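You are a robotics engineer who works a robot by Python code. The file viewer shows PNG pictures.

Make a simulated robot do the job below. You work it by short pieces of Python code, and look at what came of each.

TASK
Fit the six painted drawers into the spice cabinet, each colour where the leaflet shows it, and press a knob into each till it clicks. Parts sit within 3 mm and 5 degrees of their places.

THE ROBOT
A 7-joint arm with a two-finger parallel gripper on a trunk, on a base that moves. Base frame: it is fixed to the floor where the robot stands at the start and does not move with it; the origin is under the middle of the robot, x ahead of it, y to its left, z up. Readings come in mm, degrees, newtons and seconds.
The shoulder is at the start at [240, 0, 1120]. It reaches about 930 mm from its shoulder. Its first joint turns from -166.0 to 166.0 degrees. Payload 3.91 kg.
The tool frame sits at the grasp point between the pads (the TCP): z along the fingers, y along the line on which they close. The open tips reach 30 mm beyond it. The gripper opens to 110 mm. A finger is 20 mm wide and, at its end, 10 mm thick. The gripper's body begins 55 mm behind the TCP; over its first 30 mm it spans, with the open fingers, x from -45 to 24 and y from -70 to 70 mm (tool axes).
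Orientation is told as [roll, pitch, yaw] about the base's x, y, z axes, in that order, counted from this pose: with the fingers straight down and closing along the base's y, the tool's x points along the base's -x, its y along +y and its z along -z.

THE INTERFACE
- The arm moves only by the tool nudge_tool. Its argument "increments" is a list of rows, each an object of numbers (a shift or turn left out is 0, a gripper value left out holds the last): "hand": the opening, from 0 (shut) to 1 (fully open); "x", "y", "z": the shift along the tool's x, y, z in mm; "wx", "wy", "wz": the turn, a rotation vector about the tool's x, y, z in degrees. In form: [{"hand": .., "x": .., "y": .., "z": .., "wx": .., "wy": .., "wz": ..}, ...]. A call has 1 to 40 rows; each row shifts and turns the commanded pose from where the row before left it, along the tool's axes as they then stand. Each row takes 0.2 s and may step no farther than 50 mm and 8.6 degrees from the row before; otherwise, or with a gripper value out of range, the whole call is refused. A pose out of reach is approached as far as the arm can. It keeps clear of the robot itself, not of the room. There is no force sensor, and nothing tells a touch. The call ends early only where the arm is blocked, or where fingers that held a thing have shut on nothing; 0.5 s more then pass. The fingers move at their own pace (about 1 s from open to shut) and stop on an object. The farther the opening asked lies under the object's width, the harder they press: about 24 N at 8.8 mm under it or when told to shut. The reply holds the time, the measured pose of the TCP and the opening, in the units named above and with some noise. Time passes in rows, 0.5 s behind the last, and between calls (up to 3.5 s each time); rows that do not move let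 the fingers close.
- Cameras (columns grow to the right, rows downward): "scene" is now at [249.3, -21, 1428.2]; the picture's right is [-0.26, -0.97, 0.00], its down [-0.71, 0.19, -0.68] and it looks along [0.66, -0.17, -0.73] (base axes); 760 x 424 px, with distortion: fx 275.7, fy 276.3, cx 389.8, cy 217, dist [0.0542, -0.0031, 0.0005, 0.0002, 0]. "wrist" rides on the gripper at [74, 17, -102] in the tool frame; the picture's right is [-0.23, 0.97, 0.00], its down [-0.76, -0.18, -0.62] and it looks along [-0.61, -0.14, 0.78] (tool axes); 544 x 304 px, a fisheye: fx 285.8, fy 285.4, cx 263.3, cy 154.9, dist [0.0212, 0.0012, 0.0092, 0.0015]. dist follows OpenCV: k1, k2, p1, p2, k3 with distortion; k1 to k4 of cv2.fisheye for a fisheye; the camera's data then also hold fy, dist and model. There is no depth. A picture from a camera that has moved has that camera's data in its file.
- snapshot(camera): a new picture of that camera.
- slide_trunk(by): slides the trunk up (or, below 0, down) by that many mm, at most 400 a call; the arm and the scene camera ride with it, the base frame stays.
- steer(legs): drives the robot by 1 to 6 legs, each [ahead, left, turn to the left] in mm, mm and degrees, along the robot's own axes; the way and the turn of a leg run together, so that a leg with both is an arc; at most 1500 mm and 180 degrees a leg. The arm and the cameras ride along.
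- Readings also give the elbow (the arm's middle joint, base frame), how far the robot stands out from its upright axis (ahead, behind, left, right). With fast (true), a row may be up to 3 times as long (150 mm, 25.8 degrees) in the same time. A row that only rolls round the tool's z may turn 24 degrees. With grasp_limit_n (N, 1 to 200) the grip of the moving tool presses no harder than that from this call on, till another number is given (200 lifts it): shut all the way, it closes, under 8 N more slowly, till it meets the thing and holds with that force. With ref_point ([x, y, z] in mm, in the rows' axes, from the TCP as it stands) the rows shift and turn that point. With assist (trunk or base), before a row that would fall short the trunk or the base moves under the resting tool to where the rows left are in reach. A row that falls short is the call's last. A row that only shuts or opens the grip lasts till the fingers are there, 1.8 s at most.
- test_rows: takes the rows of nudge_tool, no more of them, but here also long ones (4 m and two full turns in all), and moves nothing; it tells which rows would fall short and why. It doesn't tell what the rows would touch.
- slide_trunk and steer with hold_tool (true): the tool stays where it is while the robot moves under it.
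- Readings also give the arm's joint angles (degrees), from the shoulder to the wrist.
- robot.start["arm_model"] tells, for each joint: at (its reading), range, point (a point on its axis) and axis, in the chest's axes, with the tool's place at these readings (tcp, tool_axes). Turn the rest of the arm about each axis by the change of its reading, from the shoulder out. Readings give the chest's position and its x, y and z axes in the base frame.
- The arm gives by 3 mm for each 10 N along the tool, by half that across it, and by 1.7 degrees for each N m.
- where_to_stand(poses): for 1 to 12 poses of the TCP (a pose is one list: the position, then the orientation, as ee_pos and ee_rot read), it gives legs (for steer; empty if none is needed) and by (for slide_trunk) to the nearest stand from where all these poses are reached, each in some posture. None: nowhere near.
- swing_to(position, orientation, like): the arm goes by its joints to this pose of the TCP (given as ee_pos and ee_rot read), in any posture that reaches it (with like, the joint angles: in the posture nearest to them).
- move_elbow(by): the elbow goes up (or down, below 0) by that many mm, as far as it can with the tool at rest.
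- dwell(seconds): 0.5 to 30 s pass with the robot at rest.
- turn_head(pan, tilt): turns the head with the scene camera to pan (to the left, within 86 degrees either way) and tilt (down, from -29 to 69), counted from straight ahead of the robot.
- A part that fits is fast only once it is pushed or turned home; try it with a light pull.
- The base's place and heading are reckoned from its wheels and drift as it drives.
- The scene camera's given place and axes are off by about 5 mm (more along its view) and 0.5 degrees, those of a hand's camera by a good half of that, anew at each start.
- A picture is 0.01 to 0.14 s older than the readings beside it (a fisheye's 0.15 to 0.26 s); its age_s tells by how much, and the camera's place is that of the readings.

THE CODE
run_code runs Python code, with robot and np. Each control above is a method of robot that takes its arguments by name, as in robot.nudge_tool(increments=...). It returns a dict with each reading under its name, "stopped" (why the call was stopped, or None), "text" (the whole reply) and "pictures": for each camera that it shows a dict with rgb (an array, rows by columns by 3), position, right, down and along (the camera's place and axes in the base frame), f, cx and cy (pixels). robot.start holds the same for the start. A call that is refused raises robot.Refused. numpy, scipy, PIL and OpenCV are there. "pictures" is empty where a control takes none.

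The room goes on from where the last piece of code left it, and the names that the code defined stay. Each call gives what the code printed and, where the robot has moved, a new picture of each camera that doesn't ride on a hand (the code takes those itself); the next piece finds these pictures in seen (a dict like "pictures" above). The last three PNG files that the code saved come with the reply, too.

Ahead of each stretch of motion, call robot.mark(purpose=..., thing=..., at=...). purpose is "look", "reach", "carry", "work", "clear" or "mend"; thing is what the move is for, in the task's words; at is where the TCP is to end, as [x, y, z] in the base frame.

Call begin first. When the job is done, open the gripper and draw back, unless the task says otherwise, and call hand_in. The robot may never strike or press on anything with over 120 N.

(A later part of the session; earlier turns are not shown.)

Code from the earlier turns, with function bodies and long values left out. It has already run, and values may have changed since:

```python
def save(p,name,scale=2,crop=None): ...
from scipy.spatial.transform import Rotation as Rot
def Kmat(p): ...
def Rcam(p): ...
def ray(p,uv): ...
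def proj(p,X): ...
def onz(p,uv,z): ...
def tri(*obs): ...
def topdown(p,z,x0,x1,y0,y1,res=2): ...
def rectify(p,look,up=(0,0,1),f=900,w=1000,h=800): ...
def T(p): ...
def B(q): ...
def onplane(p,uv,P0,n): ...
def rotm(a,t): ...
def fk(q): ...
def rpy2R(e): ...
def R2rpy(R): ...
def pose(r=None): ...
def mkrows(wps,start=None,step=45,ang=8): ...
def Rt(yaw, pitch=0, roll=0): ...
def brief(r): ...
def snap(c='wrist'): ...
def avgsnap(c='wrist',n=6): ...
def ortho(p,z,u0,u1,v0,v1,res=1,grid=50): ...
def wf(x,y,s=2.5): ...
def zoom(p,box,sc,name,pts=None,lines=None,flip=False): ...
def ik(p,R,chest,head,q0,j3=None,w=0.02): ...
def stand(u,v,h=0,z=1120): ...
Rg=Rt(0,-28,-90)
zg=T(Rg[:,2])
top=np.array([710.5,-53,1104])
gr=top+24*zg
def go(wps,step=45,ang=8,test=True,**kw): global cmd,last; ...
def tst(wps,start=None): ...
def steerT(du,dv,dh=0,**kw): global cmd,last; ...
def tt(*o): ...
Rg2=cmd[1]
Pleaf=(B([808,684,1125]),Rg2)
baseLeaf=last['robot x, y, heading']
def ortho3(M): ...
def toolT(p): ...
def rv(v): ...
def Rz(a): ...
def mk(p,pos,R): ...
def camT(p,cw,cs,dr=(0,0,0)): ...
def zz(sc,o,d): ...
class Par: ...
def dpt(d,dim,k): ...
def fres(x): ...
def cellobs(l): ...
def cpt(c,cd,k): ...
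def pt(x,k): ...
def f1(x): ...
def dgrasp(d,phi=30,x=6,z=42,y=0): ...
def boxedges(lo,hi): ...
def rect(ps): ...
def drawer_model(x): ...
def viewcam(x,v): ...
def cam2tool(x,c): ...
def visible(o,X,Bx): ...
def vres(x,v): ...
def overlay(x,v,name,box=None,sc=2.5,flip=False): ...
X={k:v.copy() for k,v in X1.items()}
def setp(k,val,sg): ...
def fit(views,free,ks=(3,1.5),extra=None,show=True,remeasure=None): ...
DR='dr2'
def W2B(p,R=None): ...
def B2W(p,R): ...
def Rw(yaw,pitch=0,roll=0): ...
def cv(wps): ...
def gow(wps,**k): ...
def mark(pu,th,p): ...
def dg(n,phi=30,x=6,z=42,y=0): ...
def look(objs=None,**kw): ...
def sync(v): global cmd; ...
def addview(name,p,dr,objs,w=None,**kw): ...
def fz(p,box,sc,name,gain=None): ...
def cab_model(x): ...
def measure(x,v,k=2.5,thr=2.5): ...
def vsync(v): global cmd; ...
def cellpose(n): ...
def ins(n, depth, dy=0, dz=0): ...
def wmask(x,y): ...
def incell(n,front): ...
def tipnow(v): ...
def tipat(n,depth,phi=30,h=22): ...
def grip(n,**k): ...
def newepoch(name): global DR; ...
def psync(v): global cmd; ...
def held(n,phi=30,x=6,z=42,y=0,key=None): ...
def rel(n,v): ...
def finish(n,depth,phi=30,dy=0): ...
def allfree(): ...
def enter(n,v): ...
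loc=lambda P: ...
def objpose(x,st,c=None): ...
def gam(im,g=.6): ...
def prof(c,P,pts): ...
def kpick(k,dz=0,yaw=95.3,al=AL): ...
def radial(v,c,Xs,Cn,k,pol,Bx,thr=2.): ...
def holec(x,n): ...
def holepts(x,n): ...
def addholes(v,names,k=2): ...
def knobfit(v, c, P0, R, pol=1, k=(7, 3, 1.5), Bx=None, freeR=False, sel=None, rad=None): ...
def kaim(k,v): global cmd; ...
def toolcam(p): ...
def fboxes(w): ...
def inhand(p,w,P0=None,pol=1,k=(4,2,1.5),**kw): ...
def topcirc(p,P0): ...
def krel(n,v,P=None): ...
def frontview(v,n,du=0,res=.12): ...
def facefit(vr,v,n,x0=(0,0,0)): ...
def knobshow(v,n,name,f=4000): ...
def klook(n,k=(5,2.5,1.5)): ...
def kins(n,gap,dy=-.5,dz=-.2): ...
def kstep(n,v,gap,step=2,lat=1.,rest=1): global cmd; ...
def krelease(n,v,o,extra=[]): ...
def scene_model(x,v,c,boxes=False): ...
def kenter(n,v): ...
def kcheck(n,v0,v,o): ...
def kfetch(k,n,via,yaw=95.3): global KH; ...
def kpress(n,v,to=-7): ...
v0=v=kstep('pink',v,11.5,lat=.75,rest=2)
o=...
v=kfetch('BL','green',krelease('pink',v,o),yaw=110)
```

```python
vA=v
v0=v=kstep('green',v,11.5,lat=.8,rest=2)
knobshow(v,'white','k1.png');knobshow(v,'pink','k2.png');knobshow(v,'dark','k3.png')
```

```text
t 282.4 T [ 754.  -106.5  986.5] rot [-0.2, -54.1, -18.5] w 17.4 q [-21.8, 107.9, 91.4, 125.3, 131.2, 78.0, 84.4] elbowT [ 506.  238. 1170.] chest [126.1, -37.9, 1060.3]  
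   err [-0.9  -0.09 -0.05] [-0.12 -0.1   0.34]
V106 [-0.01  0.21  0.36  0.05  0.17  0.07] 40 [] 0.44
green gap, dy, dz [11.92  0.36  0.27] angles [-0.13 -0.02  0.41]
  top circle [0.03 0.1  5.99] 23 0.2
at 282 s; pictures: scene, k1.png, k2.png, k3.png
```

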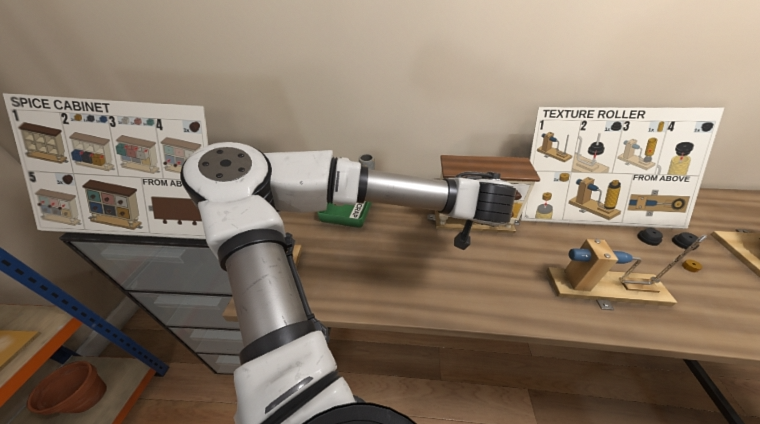

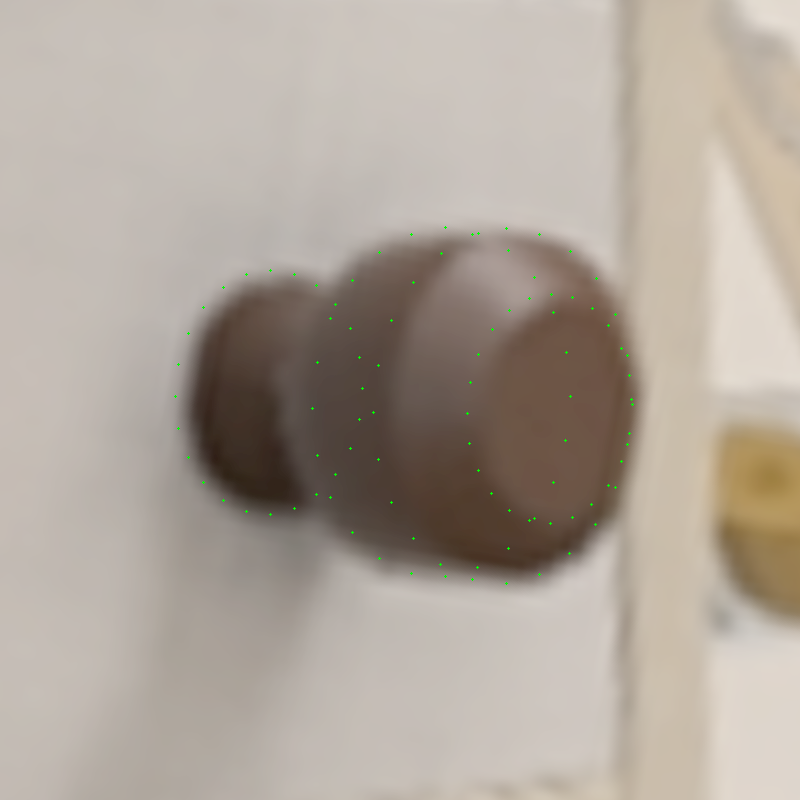

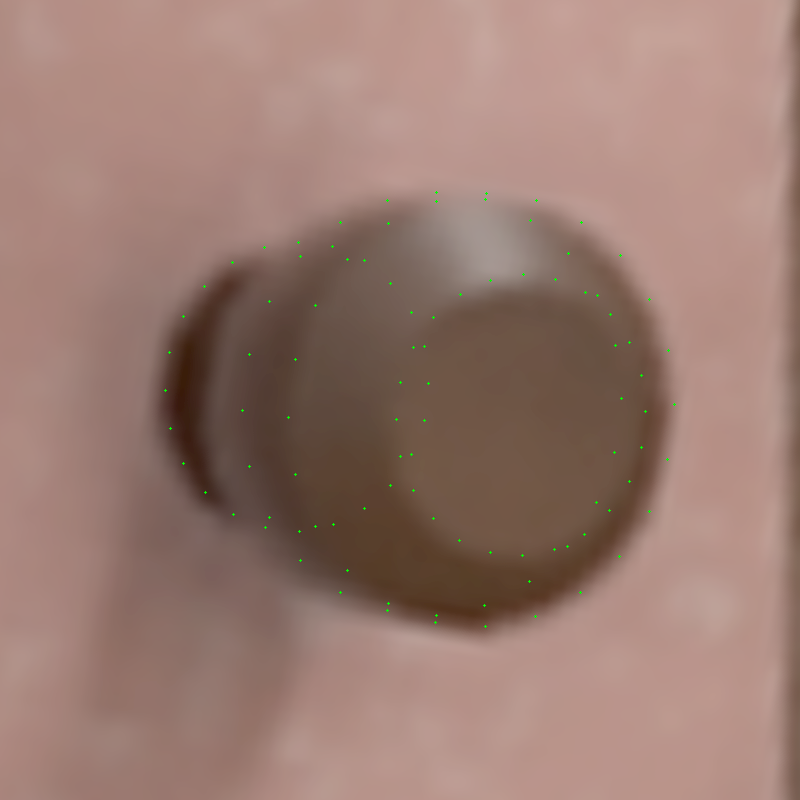

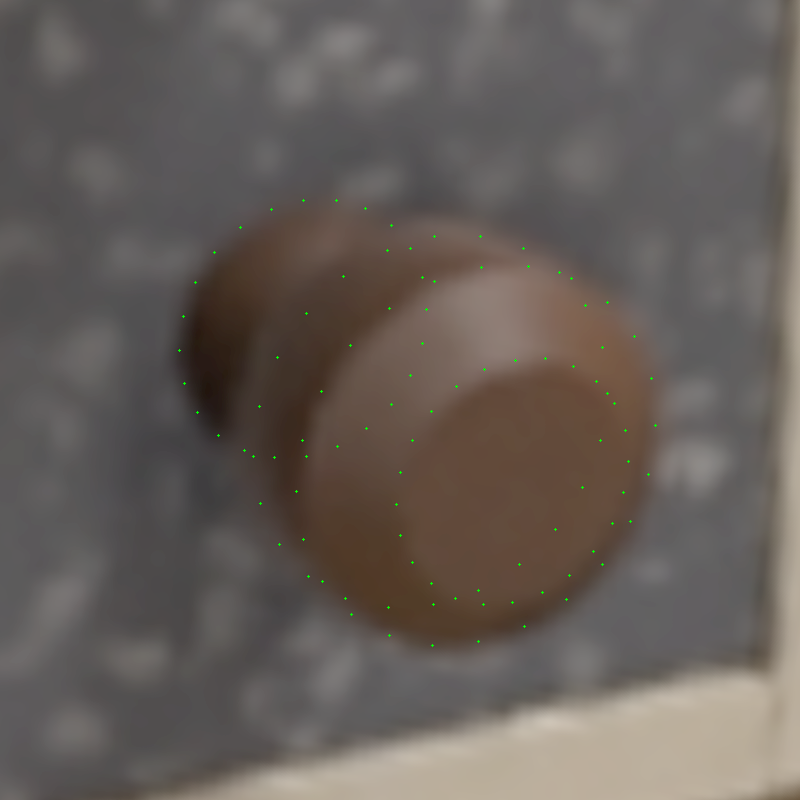

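```python
v=kstep('green',v,5,lat=.5,rest=2)
if v['e'][0]<6.8 and abs(v['e'][1]+.4)<1.2 and abs(v['e'][2]+.2)<1.2:
    v,o=kpress('green',v)
overlay(X,v,'a.png',flip=True)
```

```text
t 283.7 T [ 759.7 -105.6  986. ] rot [-0.3, -54.1, -18.5] w 17.4 q [-21.5, 107.8, 91.7, 124.2, 131.3, 77.4, 84.9] elbowT [ 506.  241. 1171.] chest [126.0, -37.8, 1060.3]  
   err [-1.76  0.68 -0.55] [-0.17 -0.1   0.26]
V107 [-0.18 -0.15 -0.68  0.07  0.12 -0.01] 42 [] 0.51
green gap, dy, dz [ 6.32 -0.22 -0.63] angles [-0.14  0.09  0.34]
  top circle [0.03 0.05 5.98] 22 0.28
t 284.6 T [ 762.1 -105.7  987.8] rot [-0.3, -53.6, -18.7] w 17.4 q [-21.4, 107.8, 91.7, 123.6, 130.8, 77.0, 85.5] elbowT [ 509.  236. 1169.] chest [125.7, -37.7, 1060.3]  
   err [-5.71  0.49  1.25] [-0.18  0.4   0.06]
V108 [-0.74 -1.07 -0.02  0.05  0.04  0.01] 42 [] 0.45
green gap, dy, dz [ 3.64  0.01 -0.47] angles [-0.17  0.43  0.2 ]
  top circle [-0.01  0.04  6.01] 22 0.28
t 285.9 T [ 766.5 -106.8  986.3] rot [-0.2, -53.5, -18.5] w 17.4 q [-21.0, 107.7, 91.9, 122.5, 130.6, 76.6, 86.0] elbowT [ 510.  233. 1170.] chest [124.7, -39.7, 1060.9]  
   err [-8.29 -0.67 -0.25] [-0.13  0.5   0.34]
V109 [-0.06 -0.81  0.58  0.04  0.11  0.09] 42 [] 0.56
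green gap, dy, dz [-1.62 -0.3  -0.41] angles [-0.14  0.51  0.32]
  top circle [0.03 0.04 5.99] 23 0.32
give 5.37972926857671
at 286 s; pictures: scene, a.png
```

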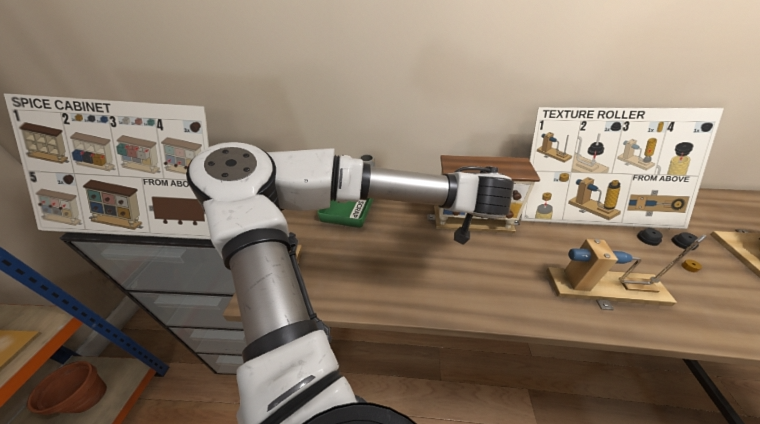

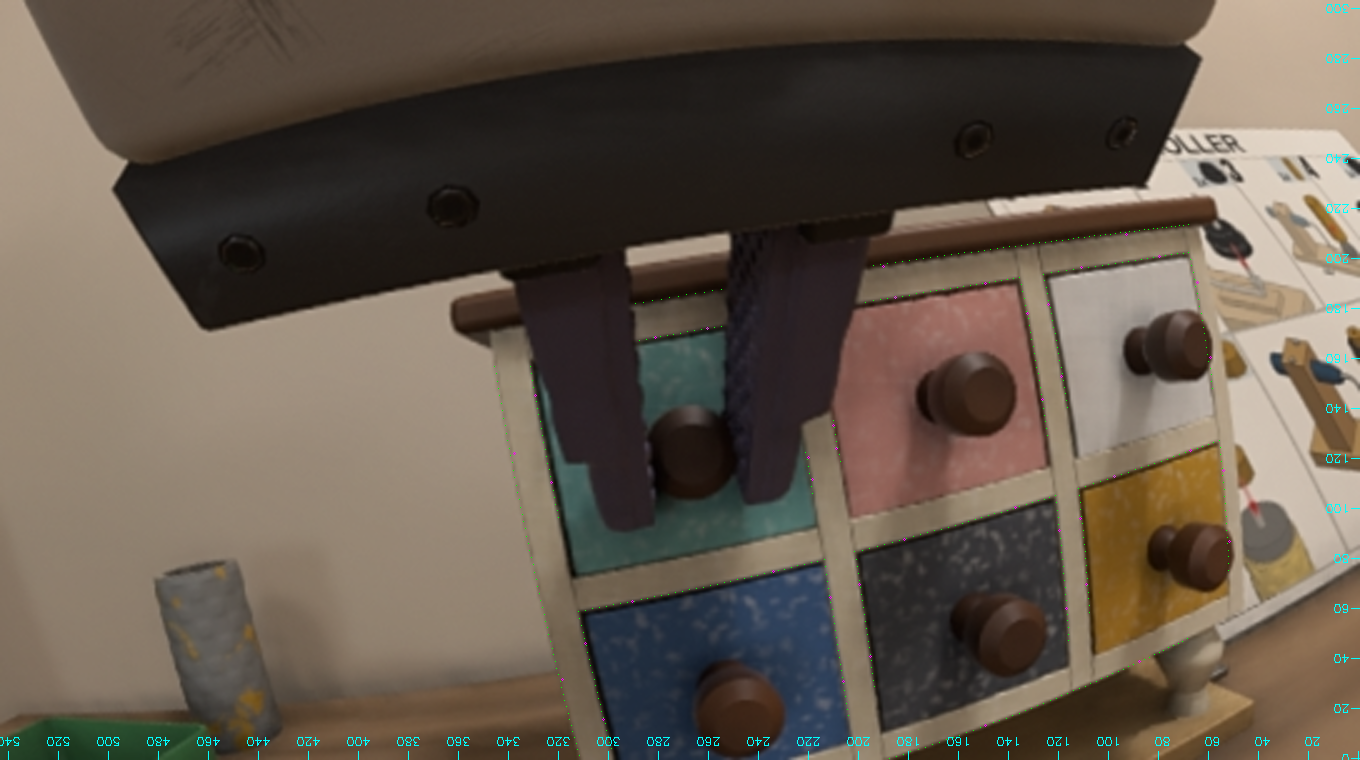

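```python
v=kcheck('green',v0,v,o)
```

```text
t 287.2 T [ 766.  -105.   987.4] rot [-0.2, -54.0, -18.6] w 17.4 q [-21.4, 107.8, 91.9, 123.3, 131.3, 76.7, 85.4] elbowT [ 508.  237. 1169.] chest [125.7, -38.0, 1060.1]  
   err [-0.62  1.17  0.85] [-0.12 -0.    0.24]
V110 [-0.63 -0.77 -0.79  0.15  0.01  0.01] 40 [] 0.51
green gap, dy, dz [-0.15  0.48 -0.51] angles [-0.15  0.09  0.23]
  top circle [-0.   -0.04  6.  ] 23 0.29
pulled 1.5 face (array([-1.35,  0.74,  0.11]), np.int64(950), np.float64(0.89))
t 288.3 T [ 767.4 -103.9  988. ] rot [-0.2, -53.6, -18.4] w 17.4 q [-21.1, 107.9, 91.9, 122.6, 130.7, 76.6, 85.8] elbowT [ 510.  238. 1171.] chest [124.9, -38.3, 1060.8]  
   err [-6.03  2.22  1.45] [-0.13  0.4   0.44]
V111 [ 0.42  0.08  0.11  0.03  0.04 -0.04] 40 [] 0.45
green gap, dy, dz [-1.5   0.7   0.01] angles [-0.09  0.41  0.51]
  top circle [0.01 0.02 6.  ] 23 0.33
face (array([0.12, 0.9 , 0.65]), np.int64(938), np.float64(0.88))
at 288 s; pictures: scene, c.png
```

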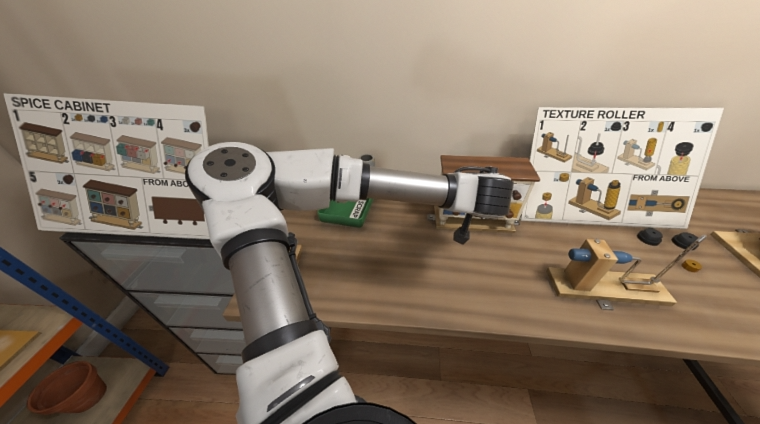

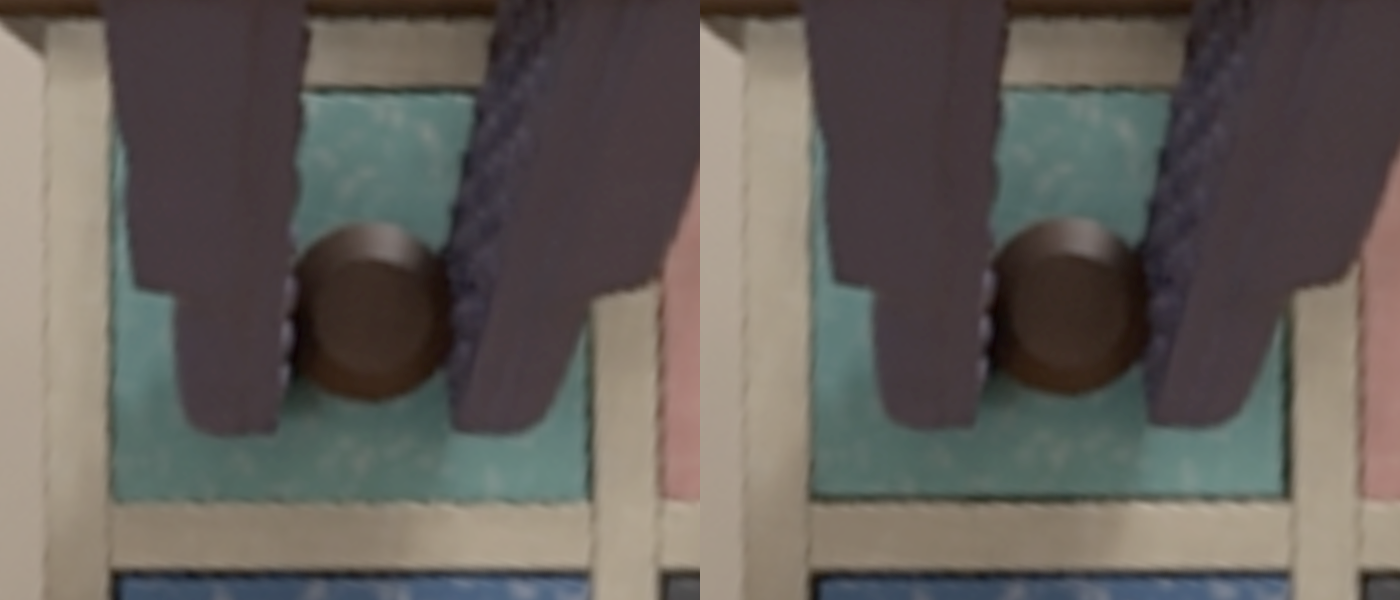

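```python
p2,R2=kins('green',15)
mark('clear','knob in the green drawer',p2+[-30,70,25])
pe=(p2+[-30,70,25],Rw(-5,50))
gow(krelease('green',v,o)+[pe,pe,pe])
vF=klook('green');overlay(X,vF,'a.png',flip=True)
knobshow(vF,'green','k1.png');knobshow(vF,'blue','k2.png')
```

```text
t 290.5 T [ 718.5  -35.2 1013.7] rot [-0.8, -50.1, -23.4] w 30.4 q [-39.3, 108.9, 82.5, 133.1, 121.5, 69.6, 96.7] elbowT [ 431.  312. 1180.] chest [126.5, -38.8, 1059.1]  
   err [-2.19  1.57  2.15] [-0.52 -0.06  0.17]
V112 [-0.91  0.26  1.   -0.12 -0.05 -0.06] 42 [] 0.59
at 290 s; pictures: scene, a.png, k1.png, k2.png
```

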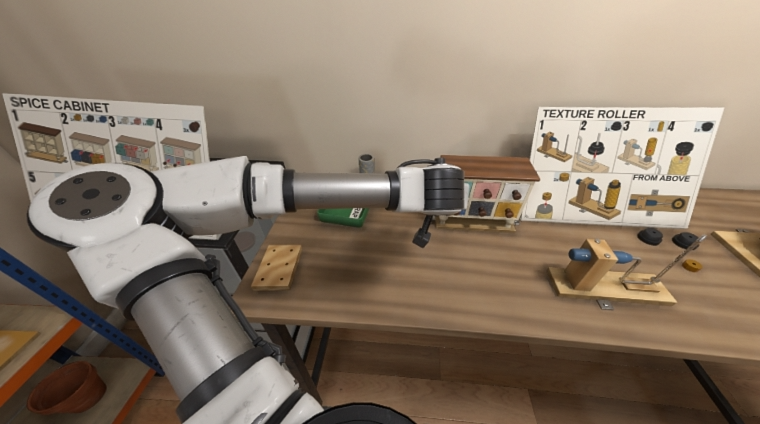

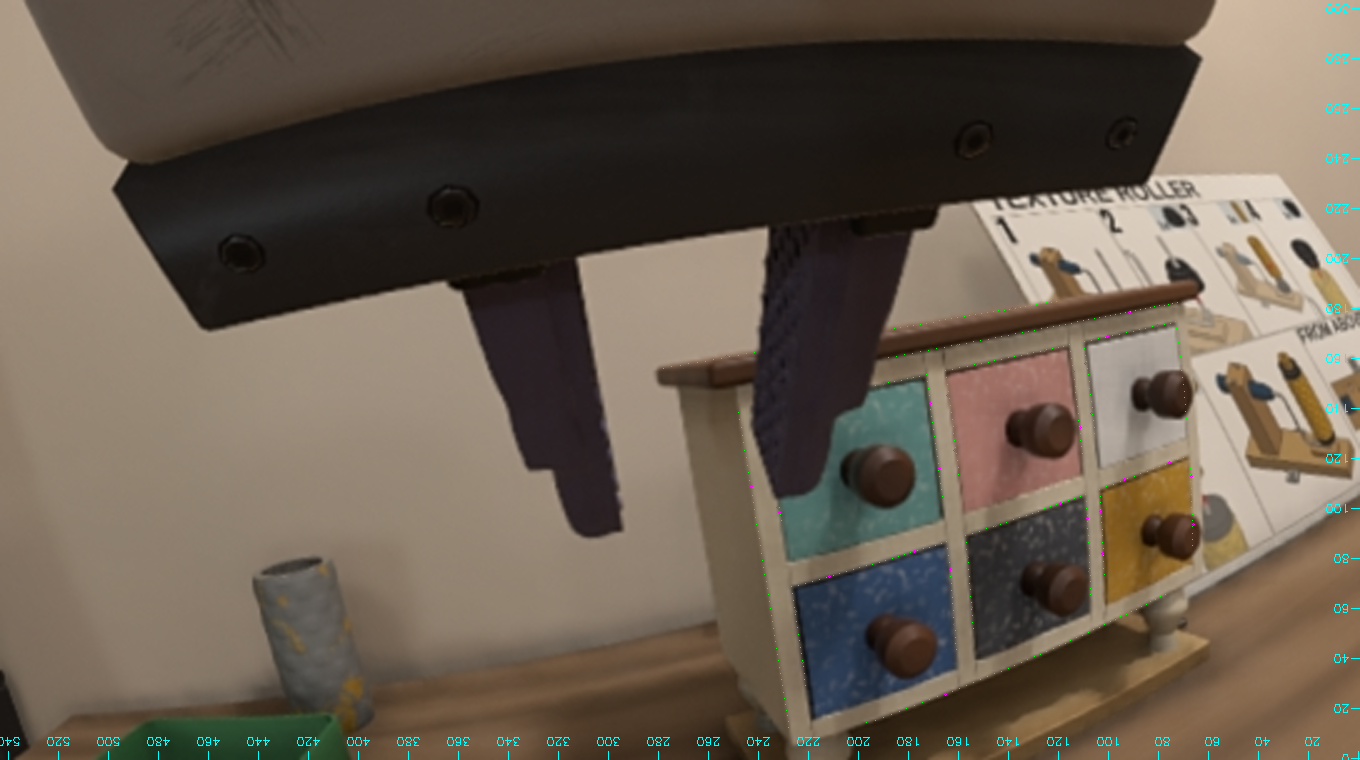

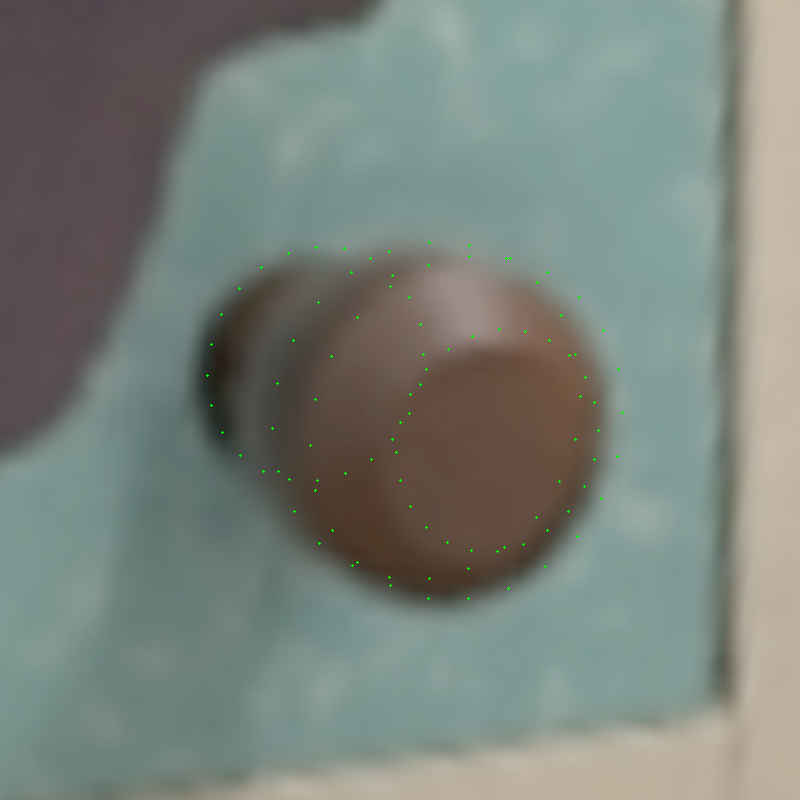

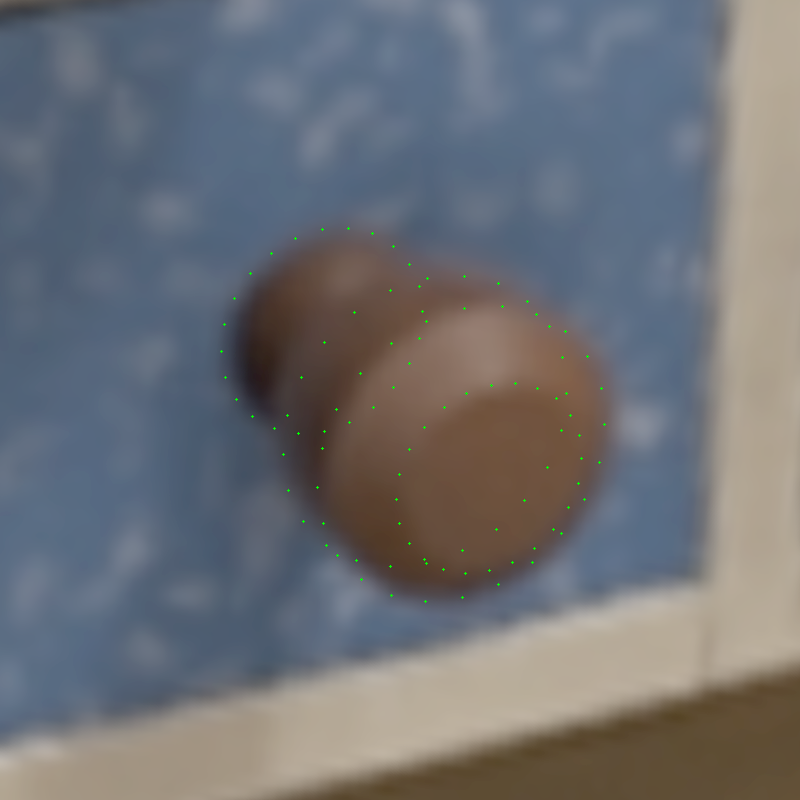

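```python
print(Pleaf,baseLeaf,X['dr'],X[DR],zg,top,gr)
print(np.degrees(Rot.from_matrix(Rg2@Rg.T).as_rotvec()))
mark('reach','leaflet stand',[808,684,1125])
last=robot.slide_trunk(by=105);cmd=pose();brief(last)
b=last['robot x, y, heading'];b0=T([b[0],b[1],0]);print(b0,b[2])
print(last['text'])
for bb in ([141,322],[141,380],[150,420]):
    off=np.r_[b0[:2]-bb,0]
    PL=np.array([808,684,1125.])+off
    print(bb)
    tst([(B([680,80,1200]),Rt(0,25,-25)),(B(np.array([770,580,1235])+off),Rt(0,0,-60)),(B(PL-70*zg),Rg),(B(PL),Rg)])
```

```text
(array([ 991.93,  369.86, 1125.  ]), array([[-0.34, -0.83, -0.44],
       [-0.94,  0.3 ,  0.16],
       [-0.  ,  0.47, -0.88]])) [242.5, 255.2, -0.1] [ 1.24 -0.28 -0.07] [-0.56 -5.54 -0.62] [-0.47  0.   -0.88] [ 710.5  -53.  1104. ] [ 699.23  -53.   1082.81]
[ 0.  -0.   0.1]
t 292.3 T [ 718.4  -38.6 1117.3] rot [-0.8, -50.1, -23.3] w 30.4 q [-39.2, 108.8, 82.5, 133.1, 121.5, 69.8, 96.6] elbowT [ 433.  310. 1286.] chest [126.3, -38.0, 1165.1]  
[ -0.02 -41.56   0.  ] -0.4
time_s: 292.3
ee_pos: [662.8, -279.7, 1117.3]
ee_rot: [-0.8, -50.1, -23.3]
grip_width: 30.4
joint angles: [-39.2, 108.8, 82.5, 133.1, 121.5, 69.8, 96.6]
elbow: [512.7, 144.7, 1286.3]
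trunk travel left (down, up): [-680.0, 2.0]
robot x, y, heading: [-14.1, -39.1, -0.4]
stands out: [715.0, 340.0, 340.0, 340.0]
chest position: [126.3, -38.0, 1165.1]
chest axes: [[1.0, -0.0054, -0.0002], [0.0054, 1.0, 0.0], [0.0002, 0.0, 1.0]]
head pan, tilt: [-15.0, 42.1]
[141, 322]
19 would fall short: row 17 (row 17: joint 2, 6 at its end (1 is at the shoulder); short by 16.0 mm and 5.0 degrees; another posture of the arm reaches the last pose; with assist the robot looks for a place from which the rows are in reach)
[141, 380]
19 would fall short: row 17 (row 17: joint 2, 6 at its end (1 is at the shoulder); short by 11.0 mm and 4.0 degrees; another posture of the arm reaches the last pose; with assist the robot looks for a place from which the rows are in reach)
[150, 420]
19 would fall short: row 17 (row 17: joint 2, 6 at its end (1 is at the shoulder); short by 5.0 mm and 2.0 degrees; another posture of the arm reaches the last pose; with assist the robot looks for a place from which the rows are in reach)
at 292 s; pictures: scene
```

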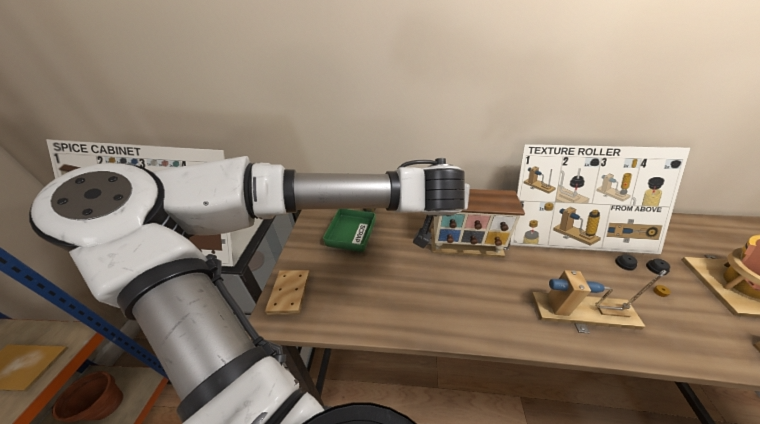

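```python
bW=B2W(B(b0),np.eye(3))[0];print(bW)
tgt=T(W2B([138,335,0])[0]);print(tgt)
off=np.r_[b0[:2]-tgt[:2],0]
pA=T(W2B([775,590,1225])[0])+off
tst([(B(pA),Rt(0,0,-60))]+[(W2B(p)[0]+B(off),W2B(p,R)[1]) for p,R in [([818,672,1195],Rw(0,-15,-85)),(np.array([808,684,1125])-30*zg,Rw(0,-28,-90)),([808,684,1125],Rw(0,-28,-90)),([808,684,1180],Rw(0,-28,-90))]])
go([(B(pA),Rt(0,0,-60),{'hand':70})])
steerT(-off[0],-off[1]);newepoch('dr5')
S5=avgsnap('scene',4);W5=avgsnap('wrist',4);save(S5['rgb'],'a.png',2);save(W5['rgb'],'b.png',2)
```

```text
[  0.96 -38.44   0.  ]
[132.96 333.34   0.  ]
19 would fall short: row 19 (row 19: joint 2, 6 at its end (1 is at the shoulder); short by 5.0 mm and 0.0 degrees; another posture of the arm reaches the last pose; with assist the robot looks for a place from which the rows are in reach)
t 294.9 T [ 632.5  223.6 1226.8] rot [0.1, 0.0, 40.1] w 70.2 q [-59.8, 111.8, 67.4, 99.3, 63.6, 107.1, 91.7] elbowT [ 319.  357. 1310.] chest [126.0, -38.1, 1165.6]  
   err [-1.71  3.23  1.8 ] [ 0.05  0.09 -0.1 ]
t 297.9 T [ 764.1  593.  1226.5] rot [0.1, -0.1, 40.1] w 70.2 q [-59.8, 111.9, 67.4, 99.3, 63.7, 107.0, 91.7] elbowT [ 446.  729. 1314.] chest [374.3, 263.1, 1166.0]  
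base [131.56 326.25   0.  ] -0.3
at 298 s; pictures: scene, a.png, b.png
```

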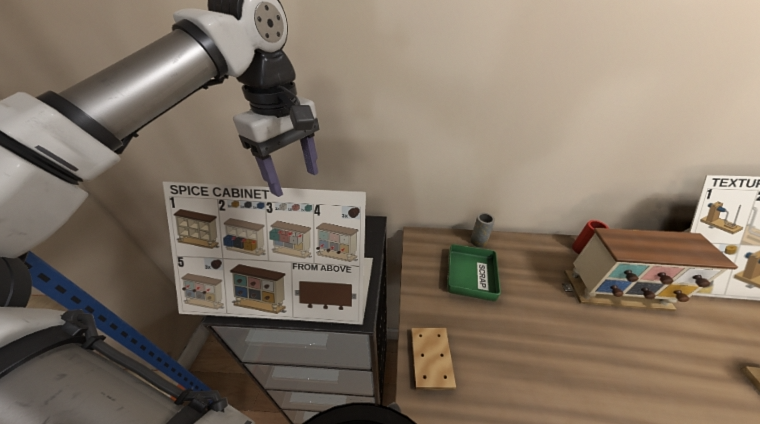

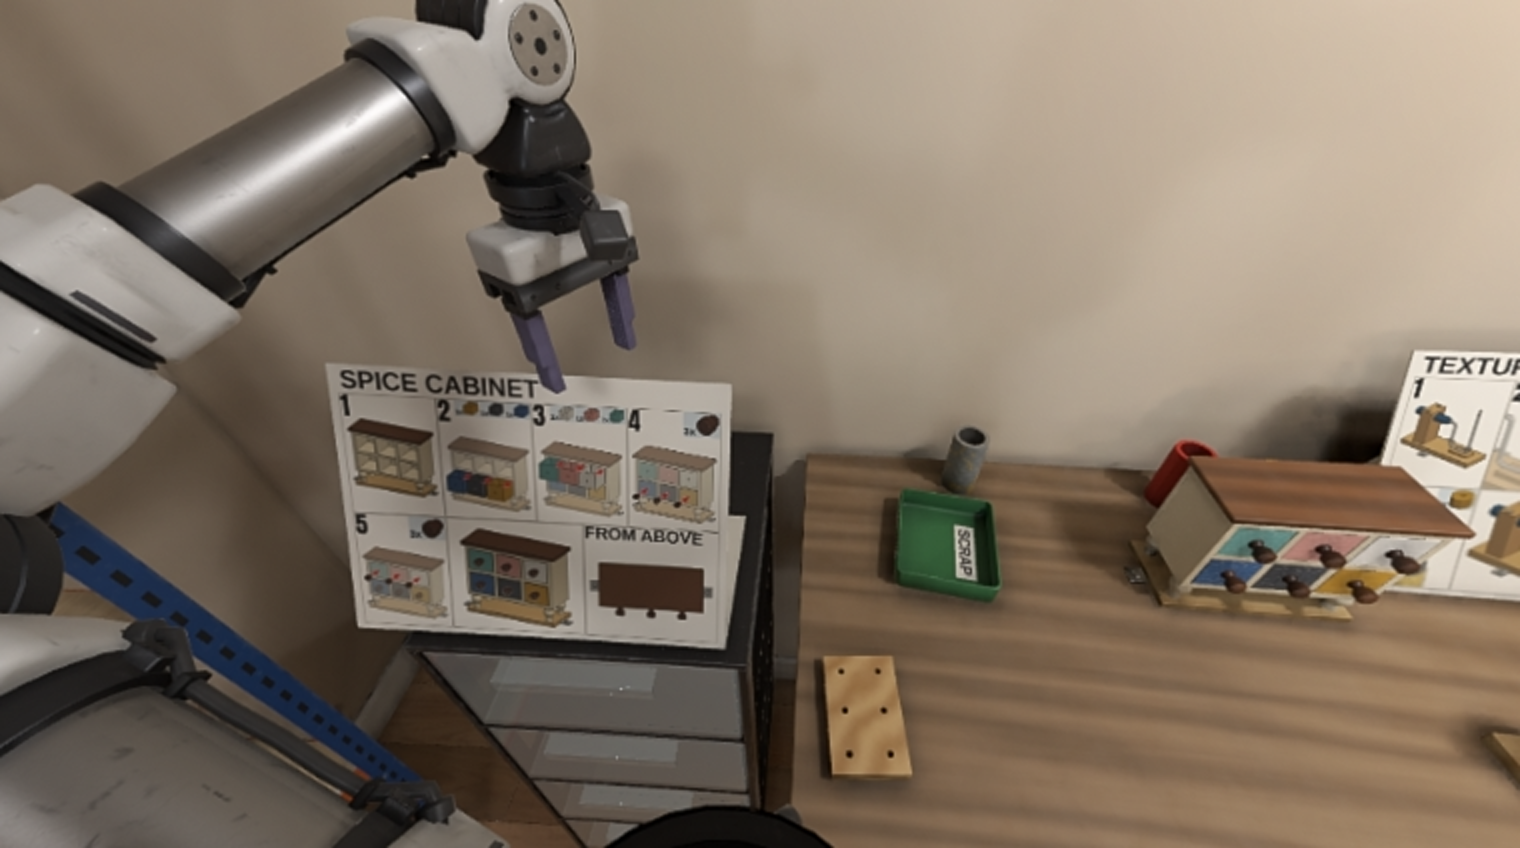

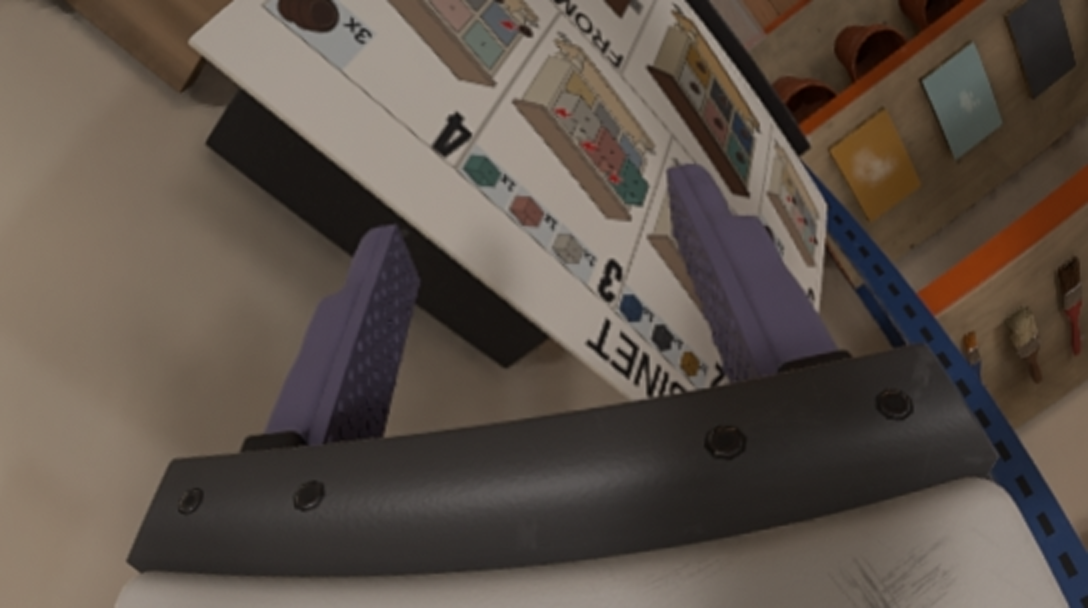

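```python
cs_=camT(S5,X['cw'],X['cs']);cw_=camT(W5,X['cw'],X['cs'])
h=lambda a:(np.array(a,float)+.5)/2-.5
for z in (1143,1147):
    print(z,[onz(cs_,h(a),z) for a in [(326,363),(732,384)]],[onz(cw_,h(a),z) for a in [(190,41),(638,400)]])
print([onz(cs_,h(a),881) for a in [(358,626),(724,648)]])
```

```text
1143 [array([ 811.57,  895.36, 1143.  ]), array([ 817.76,  476.05, 1143.  ])] [array([ 817.78,  476.19, 1143.  ]), array([ 813.77,  720.41, 1143.  ])]
1147 [array([ 806.4 ,  889.48, 1147.  ]), array([ 812.52,  475.06, 1147.  ])] [array([ 815.53,  477.46, 1147.  ]), array([ 811.61,  716.39, 1147.  ])]
[array([664.13, 897.43, 881.  ]), array([668.3 , 475.96, 881.  ])]
at 298 s; pictures: none, as the robot has not moved
```

```python
RgL=Rt(.85,-28,-90);zL=T(RgL[:,2]);topL=np.array([814.7,685.7,1143.]);gL=topL+24*zL
robot.mark(purpose='reach',thing='leaflet stand',at=B(gL).round(1).tolist())
w=[(B([815,672,1192]),Rt(0,-15,-85)),(B(gL-30*zL),RgL,{'hand':44,'step':25}),(B(gL),RgL,{'step':12})]
tst(w+[(B(gL+[0,0,20]),RgL),(B(gL+[-12,0,45]),RgL)])
go(w+[(B(gL),RgL)])
W6=avgsnap('wrist',4);save(W6['rgb'],'b.png',2)
```

```text
11 every row is in reach
t 300.1 T [ 803.   685.  1122.6] rot [27.9, 0.1, 70.8] w 44.6 q [-42.6, 117.8, 107.4, 72.0, 55.9, 111.6, 85.4] elbowT [ 536.  681. 1322.] chest [374.4, 263.1, 1164.3]  
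   err [-0.4  -0.52  0.79] [-0.1  -0.1  -0.25]
at 300 s; pictures: scene, b.png
```

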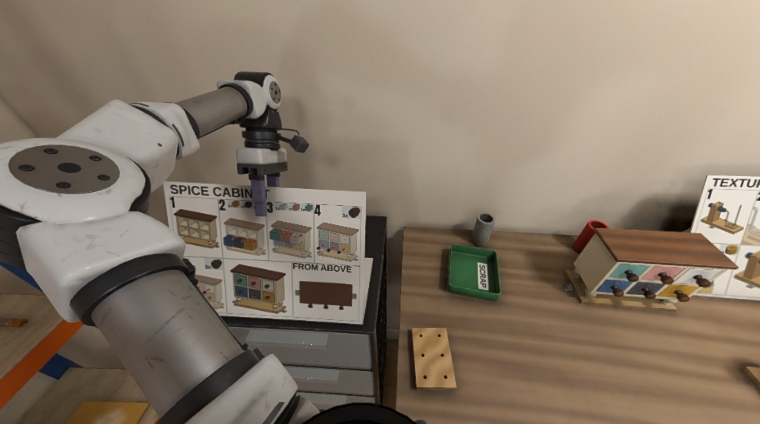

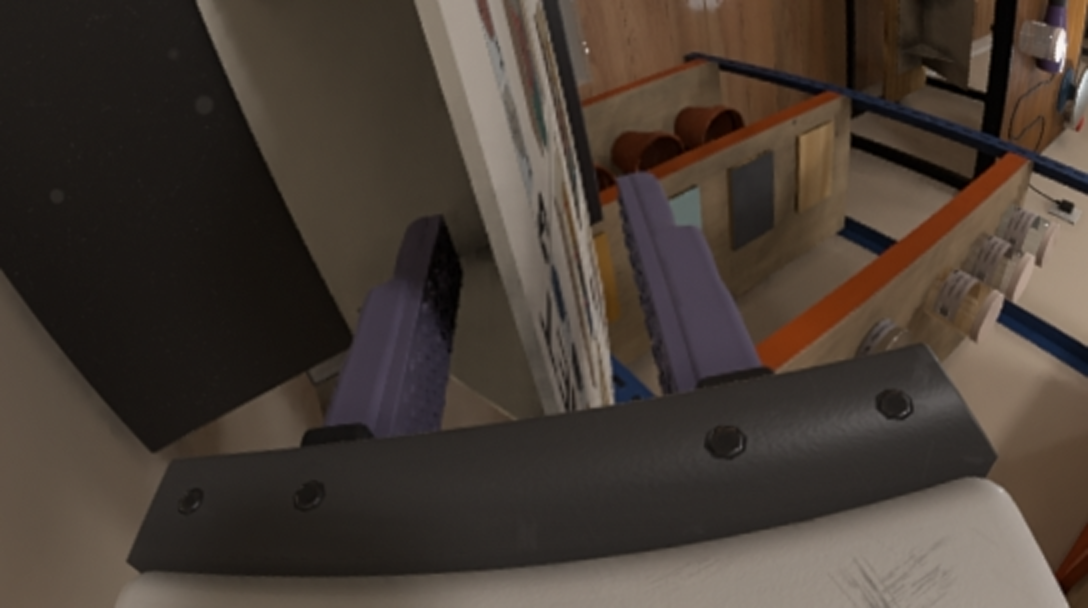

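```python
go([(B(gL),RgL,{'hand':0})]);assert 1.5<last['grip_width']<5
mark('carry','leaflet stand',gr)
go([(B(gL+[0,0,20]),RgL,{'step':7}),(B(gL+[-12,0,45]),RgL,{'step':14})])
W7=avgsnap('wrist',4);save(W7['rgb'],'b.png',2)
```

```text
t 301.3 T [ 801.4  685.7 1122.6] rot [29.6, 0.2, 71.3] w 2.9 q [-41.7, 117.4, 108.0, 70.7, 55.7, 113.3, 85.5] elbowT [ 541.  675. 1320.] chest [374.4, 263.2, 1164.3]  
   err [-2.03  0.17  0.79] [-0.23  1.6   0.25]
t 302.9 T [ 792.   684.8 1166.3] rot [27.9, 0.2, 71.3] w 2.9 q [-44.2, 121.1, 104.7, 71.4, 53.8, 115.5, 85.9] elbowT [ 522.  673. 1346.] chest [374.8, 263.2, 1164.2]  
   err [ 0.54 -0.78 -0.51] [-0.2  -0.1   0.25]
at 303 s; pictures: scene, b.png
```

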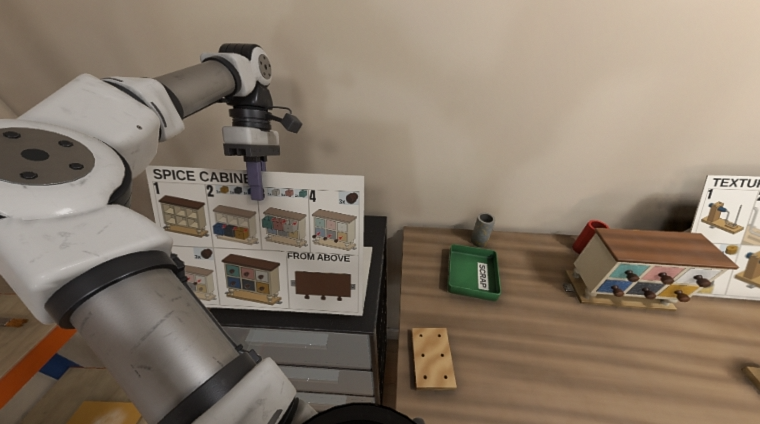

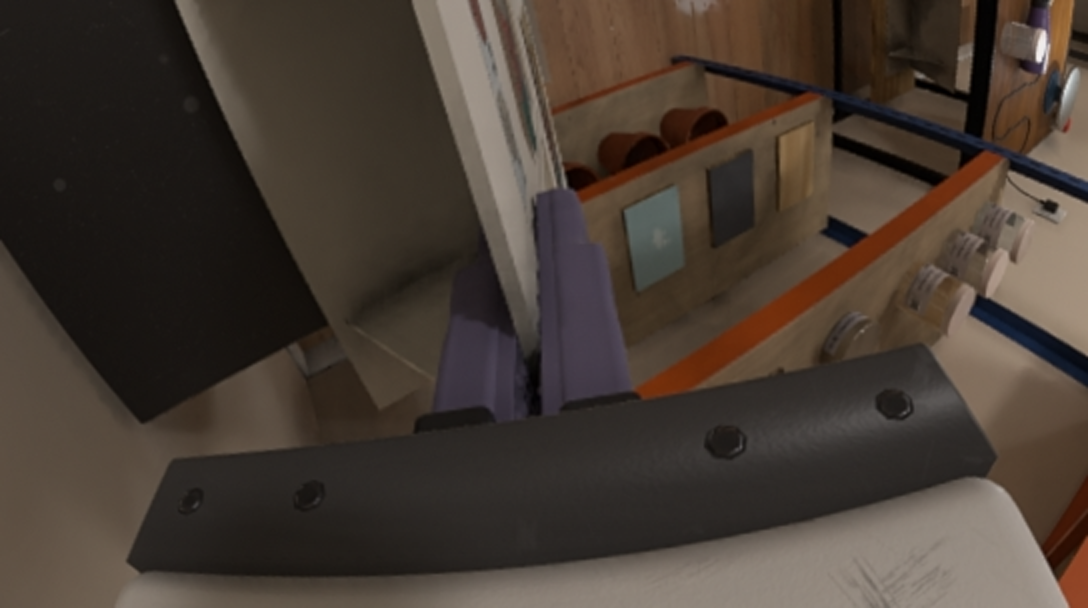

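```python
steerT(-131,-326);newepoch('dr6')
S8=avgsnap('scene',4)
v8=addview('S8x',S8,DR,[('cab',)]);fit(['S8x'],[DR],ks=(4,2,1.5));print(X[DR])
overlay(X,v8,'a.png')
Rp=Rw(0,-30,-90)
tst(cv([([680,150,1150],Rw(0,-28,-90)),(gr+[-4,0,40],Rp),(gr+[-4,0,0],Rp),(gr+[-4,0,0]-35*zg,Rp),(gr+[10,0,75],Rw(0,-15,-85))]))
```

```text
t 305.7 T [ 661.   358.9 1166.4] rot [27.9, 0.2, 71.3] w 2.9 q [-44.2, 121.1, 104.7, 71.4, 53.9, 115.5, 85.9] elbowT [ 395.  347. 1341.] chest [141.2, 1.3, 1164.3]  
base [-0.45  4.2   0.  ] -0.3
dr6 [-1.23 -9.46 -0.74] +- [2.61 2.29 0.32]
nS8x [-0.02 -0.11 -0.08  0.    0.04  0.02] +- [0.99 0.99 0.93 0.13 0.15 0.15]
res [('S8x', 40, 0.42)]
[-1.23 -9.46 -0.74]
14 every row is in reach
at 306 s; pictures: scene, a.png
```

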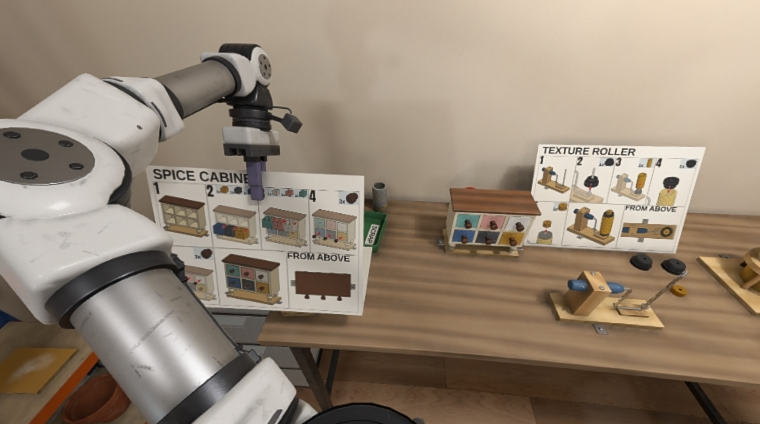

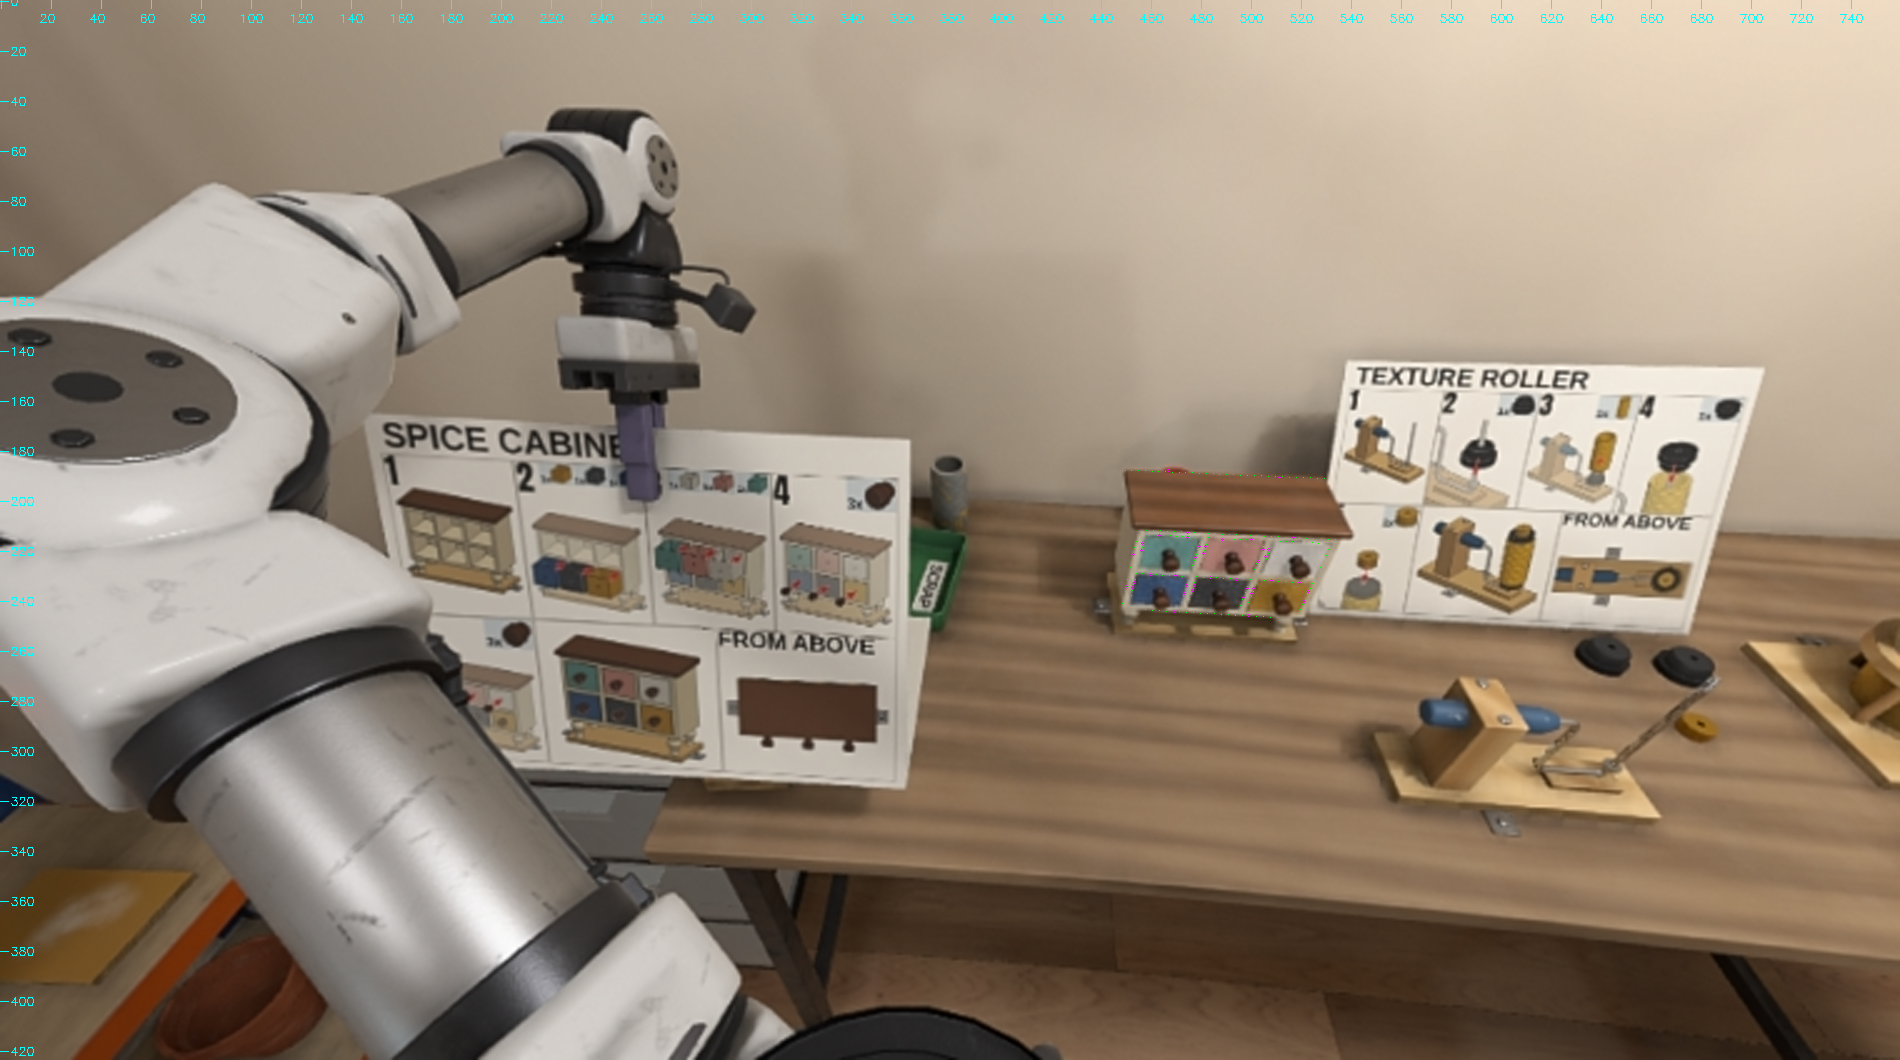

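```python
gP=gr+[-4,0,-1.5]
gow([([675,150,1150],Rw(0,-28,-90),{'step':35}),(gP+[-8,25,32],Rp,{'step':35}),(gP+[0,0,14],Rp,{'step':16}),(gP,Rp,{'step':5})])
W9=avgsnap('wrist',4);save(W9['rgb'],'b.png',2)
```

```text
t 309.3 T [ 692.3  -46.6 1082.6] rot [30.0, 0.2, 70.8] w 2.9 q [-8.3, 111.5, 101.1, 81.6, 43.6, 101.9, 38.3] elbowT [ 543.  207. 1289.] chest [140.9, 1.6, 1165.4]  
   err [-2.38 -1.75  1.29] [-0.2  -0.   -0.14]
at 309 s; pictures: scene, b.png
```

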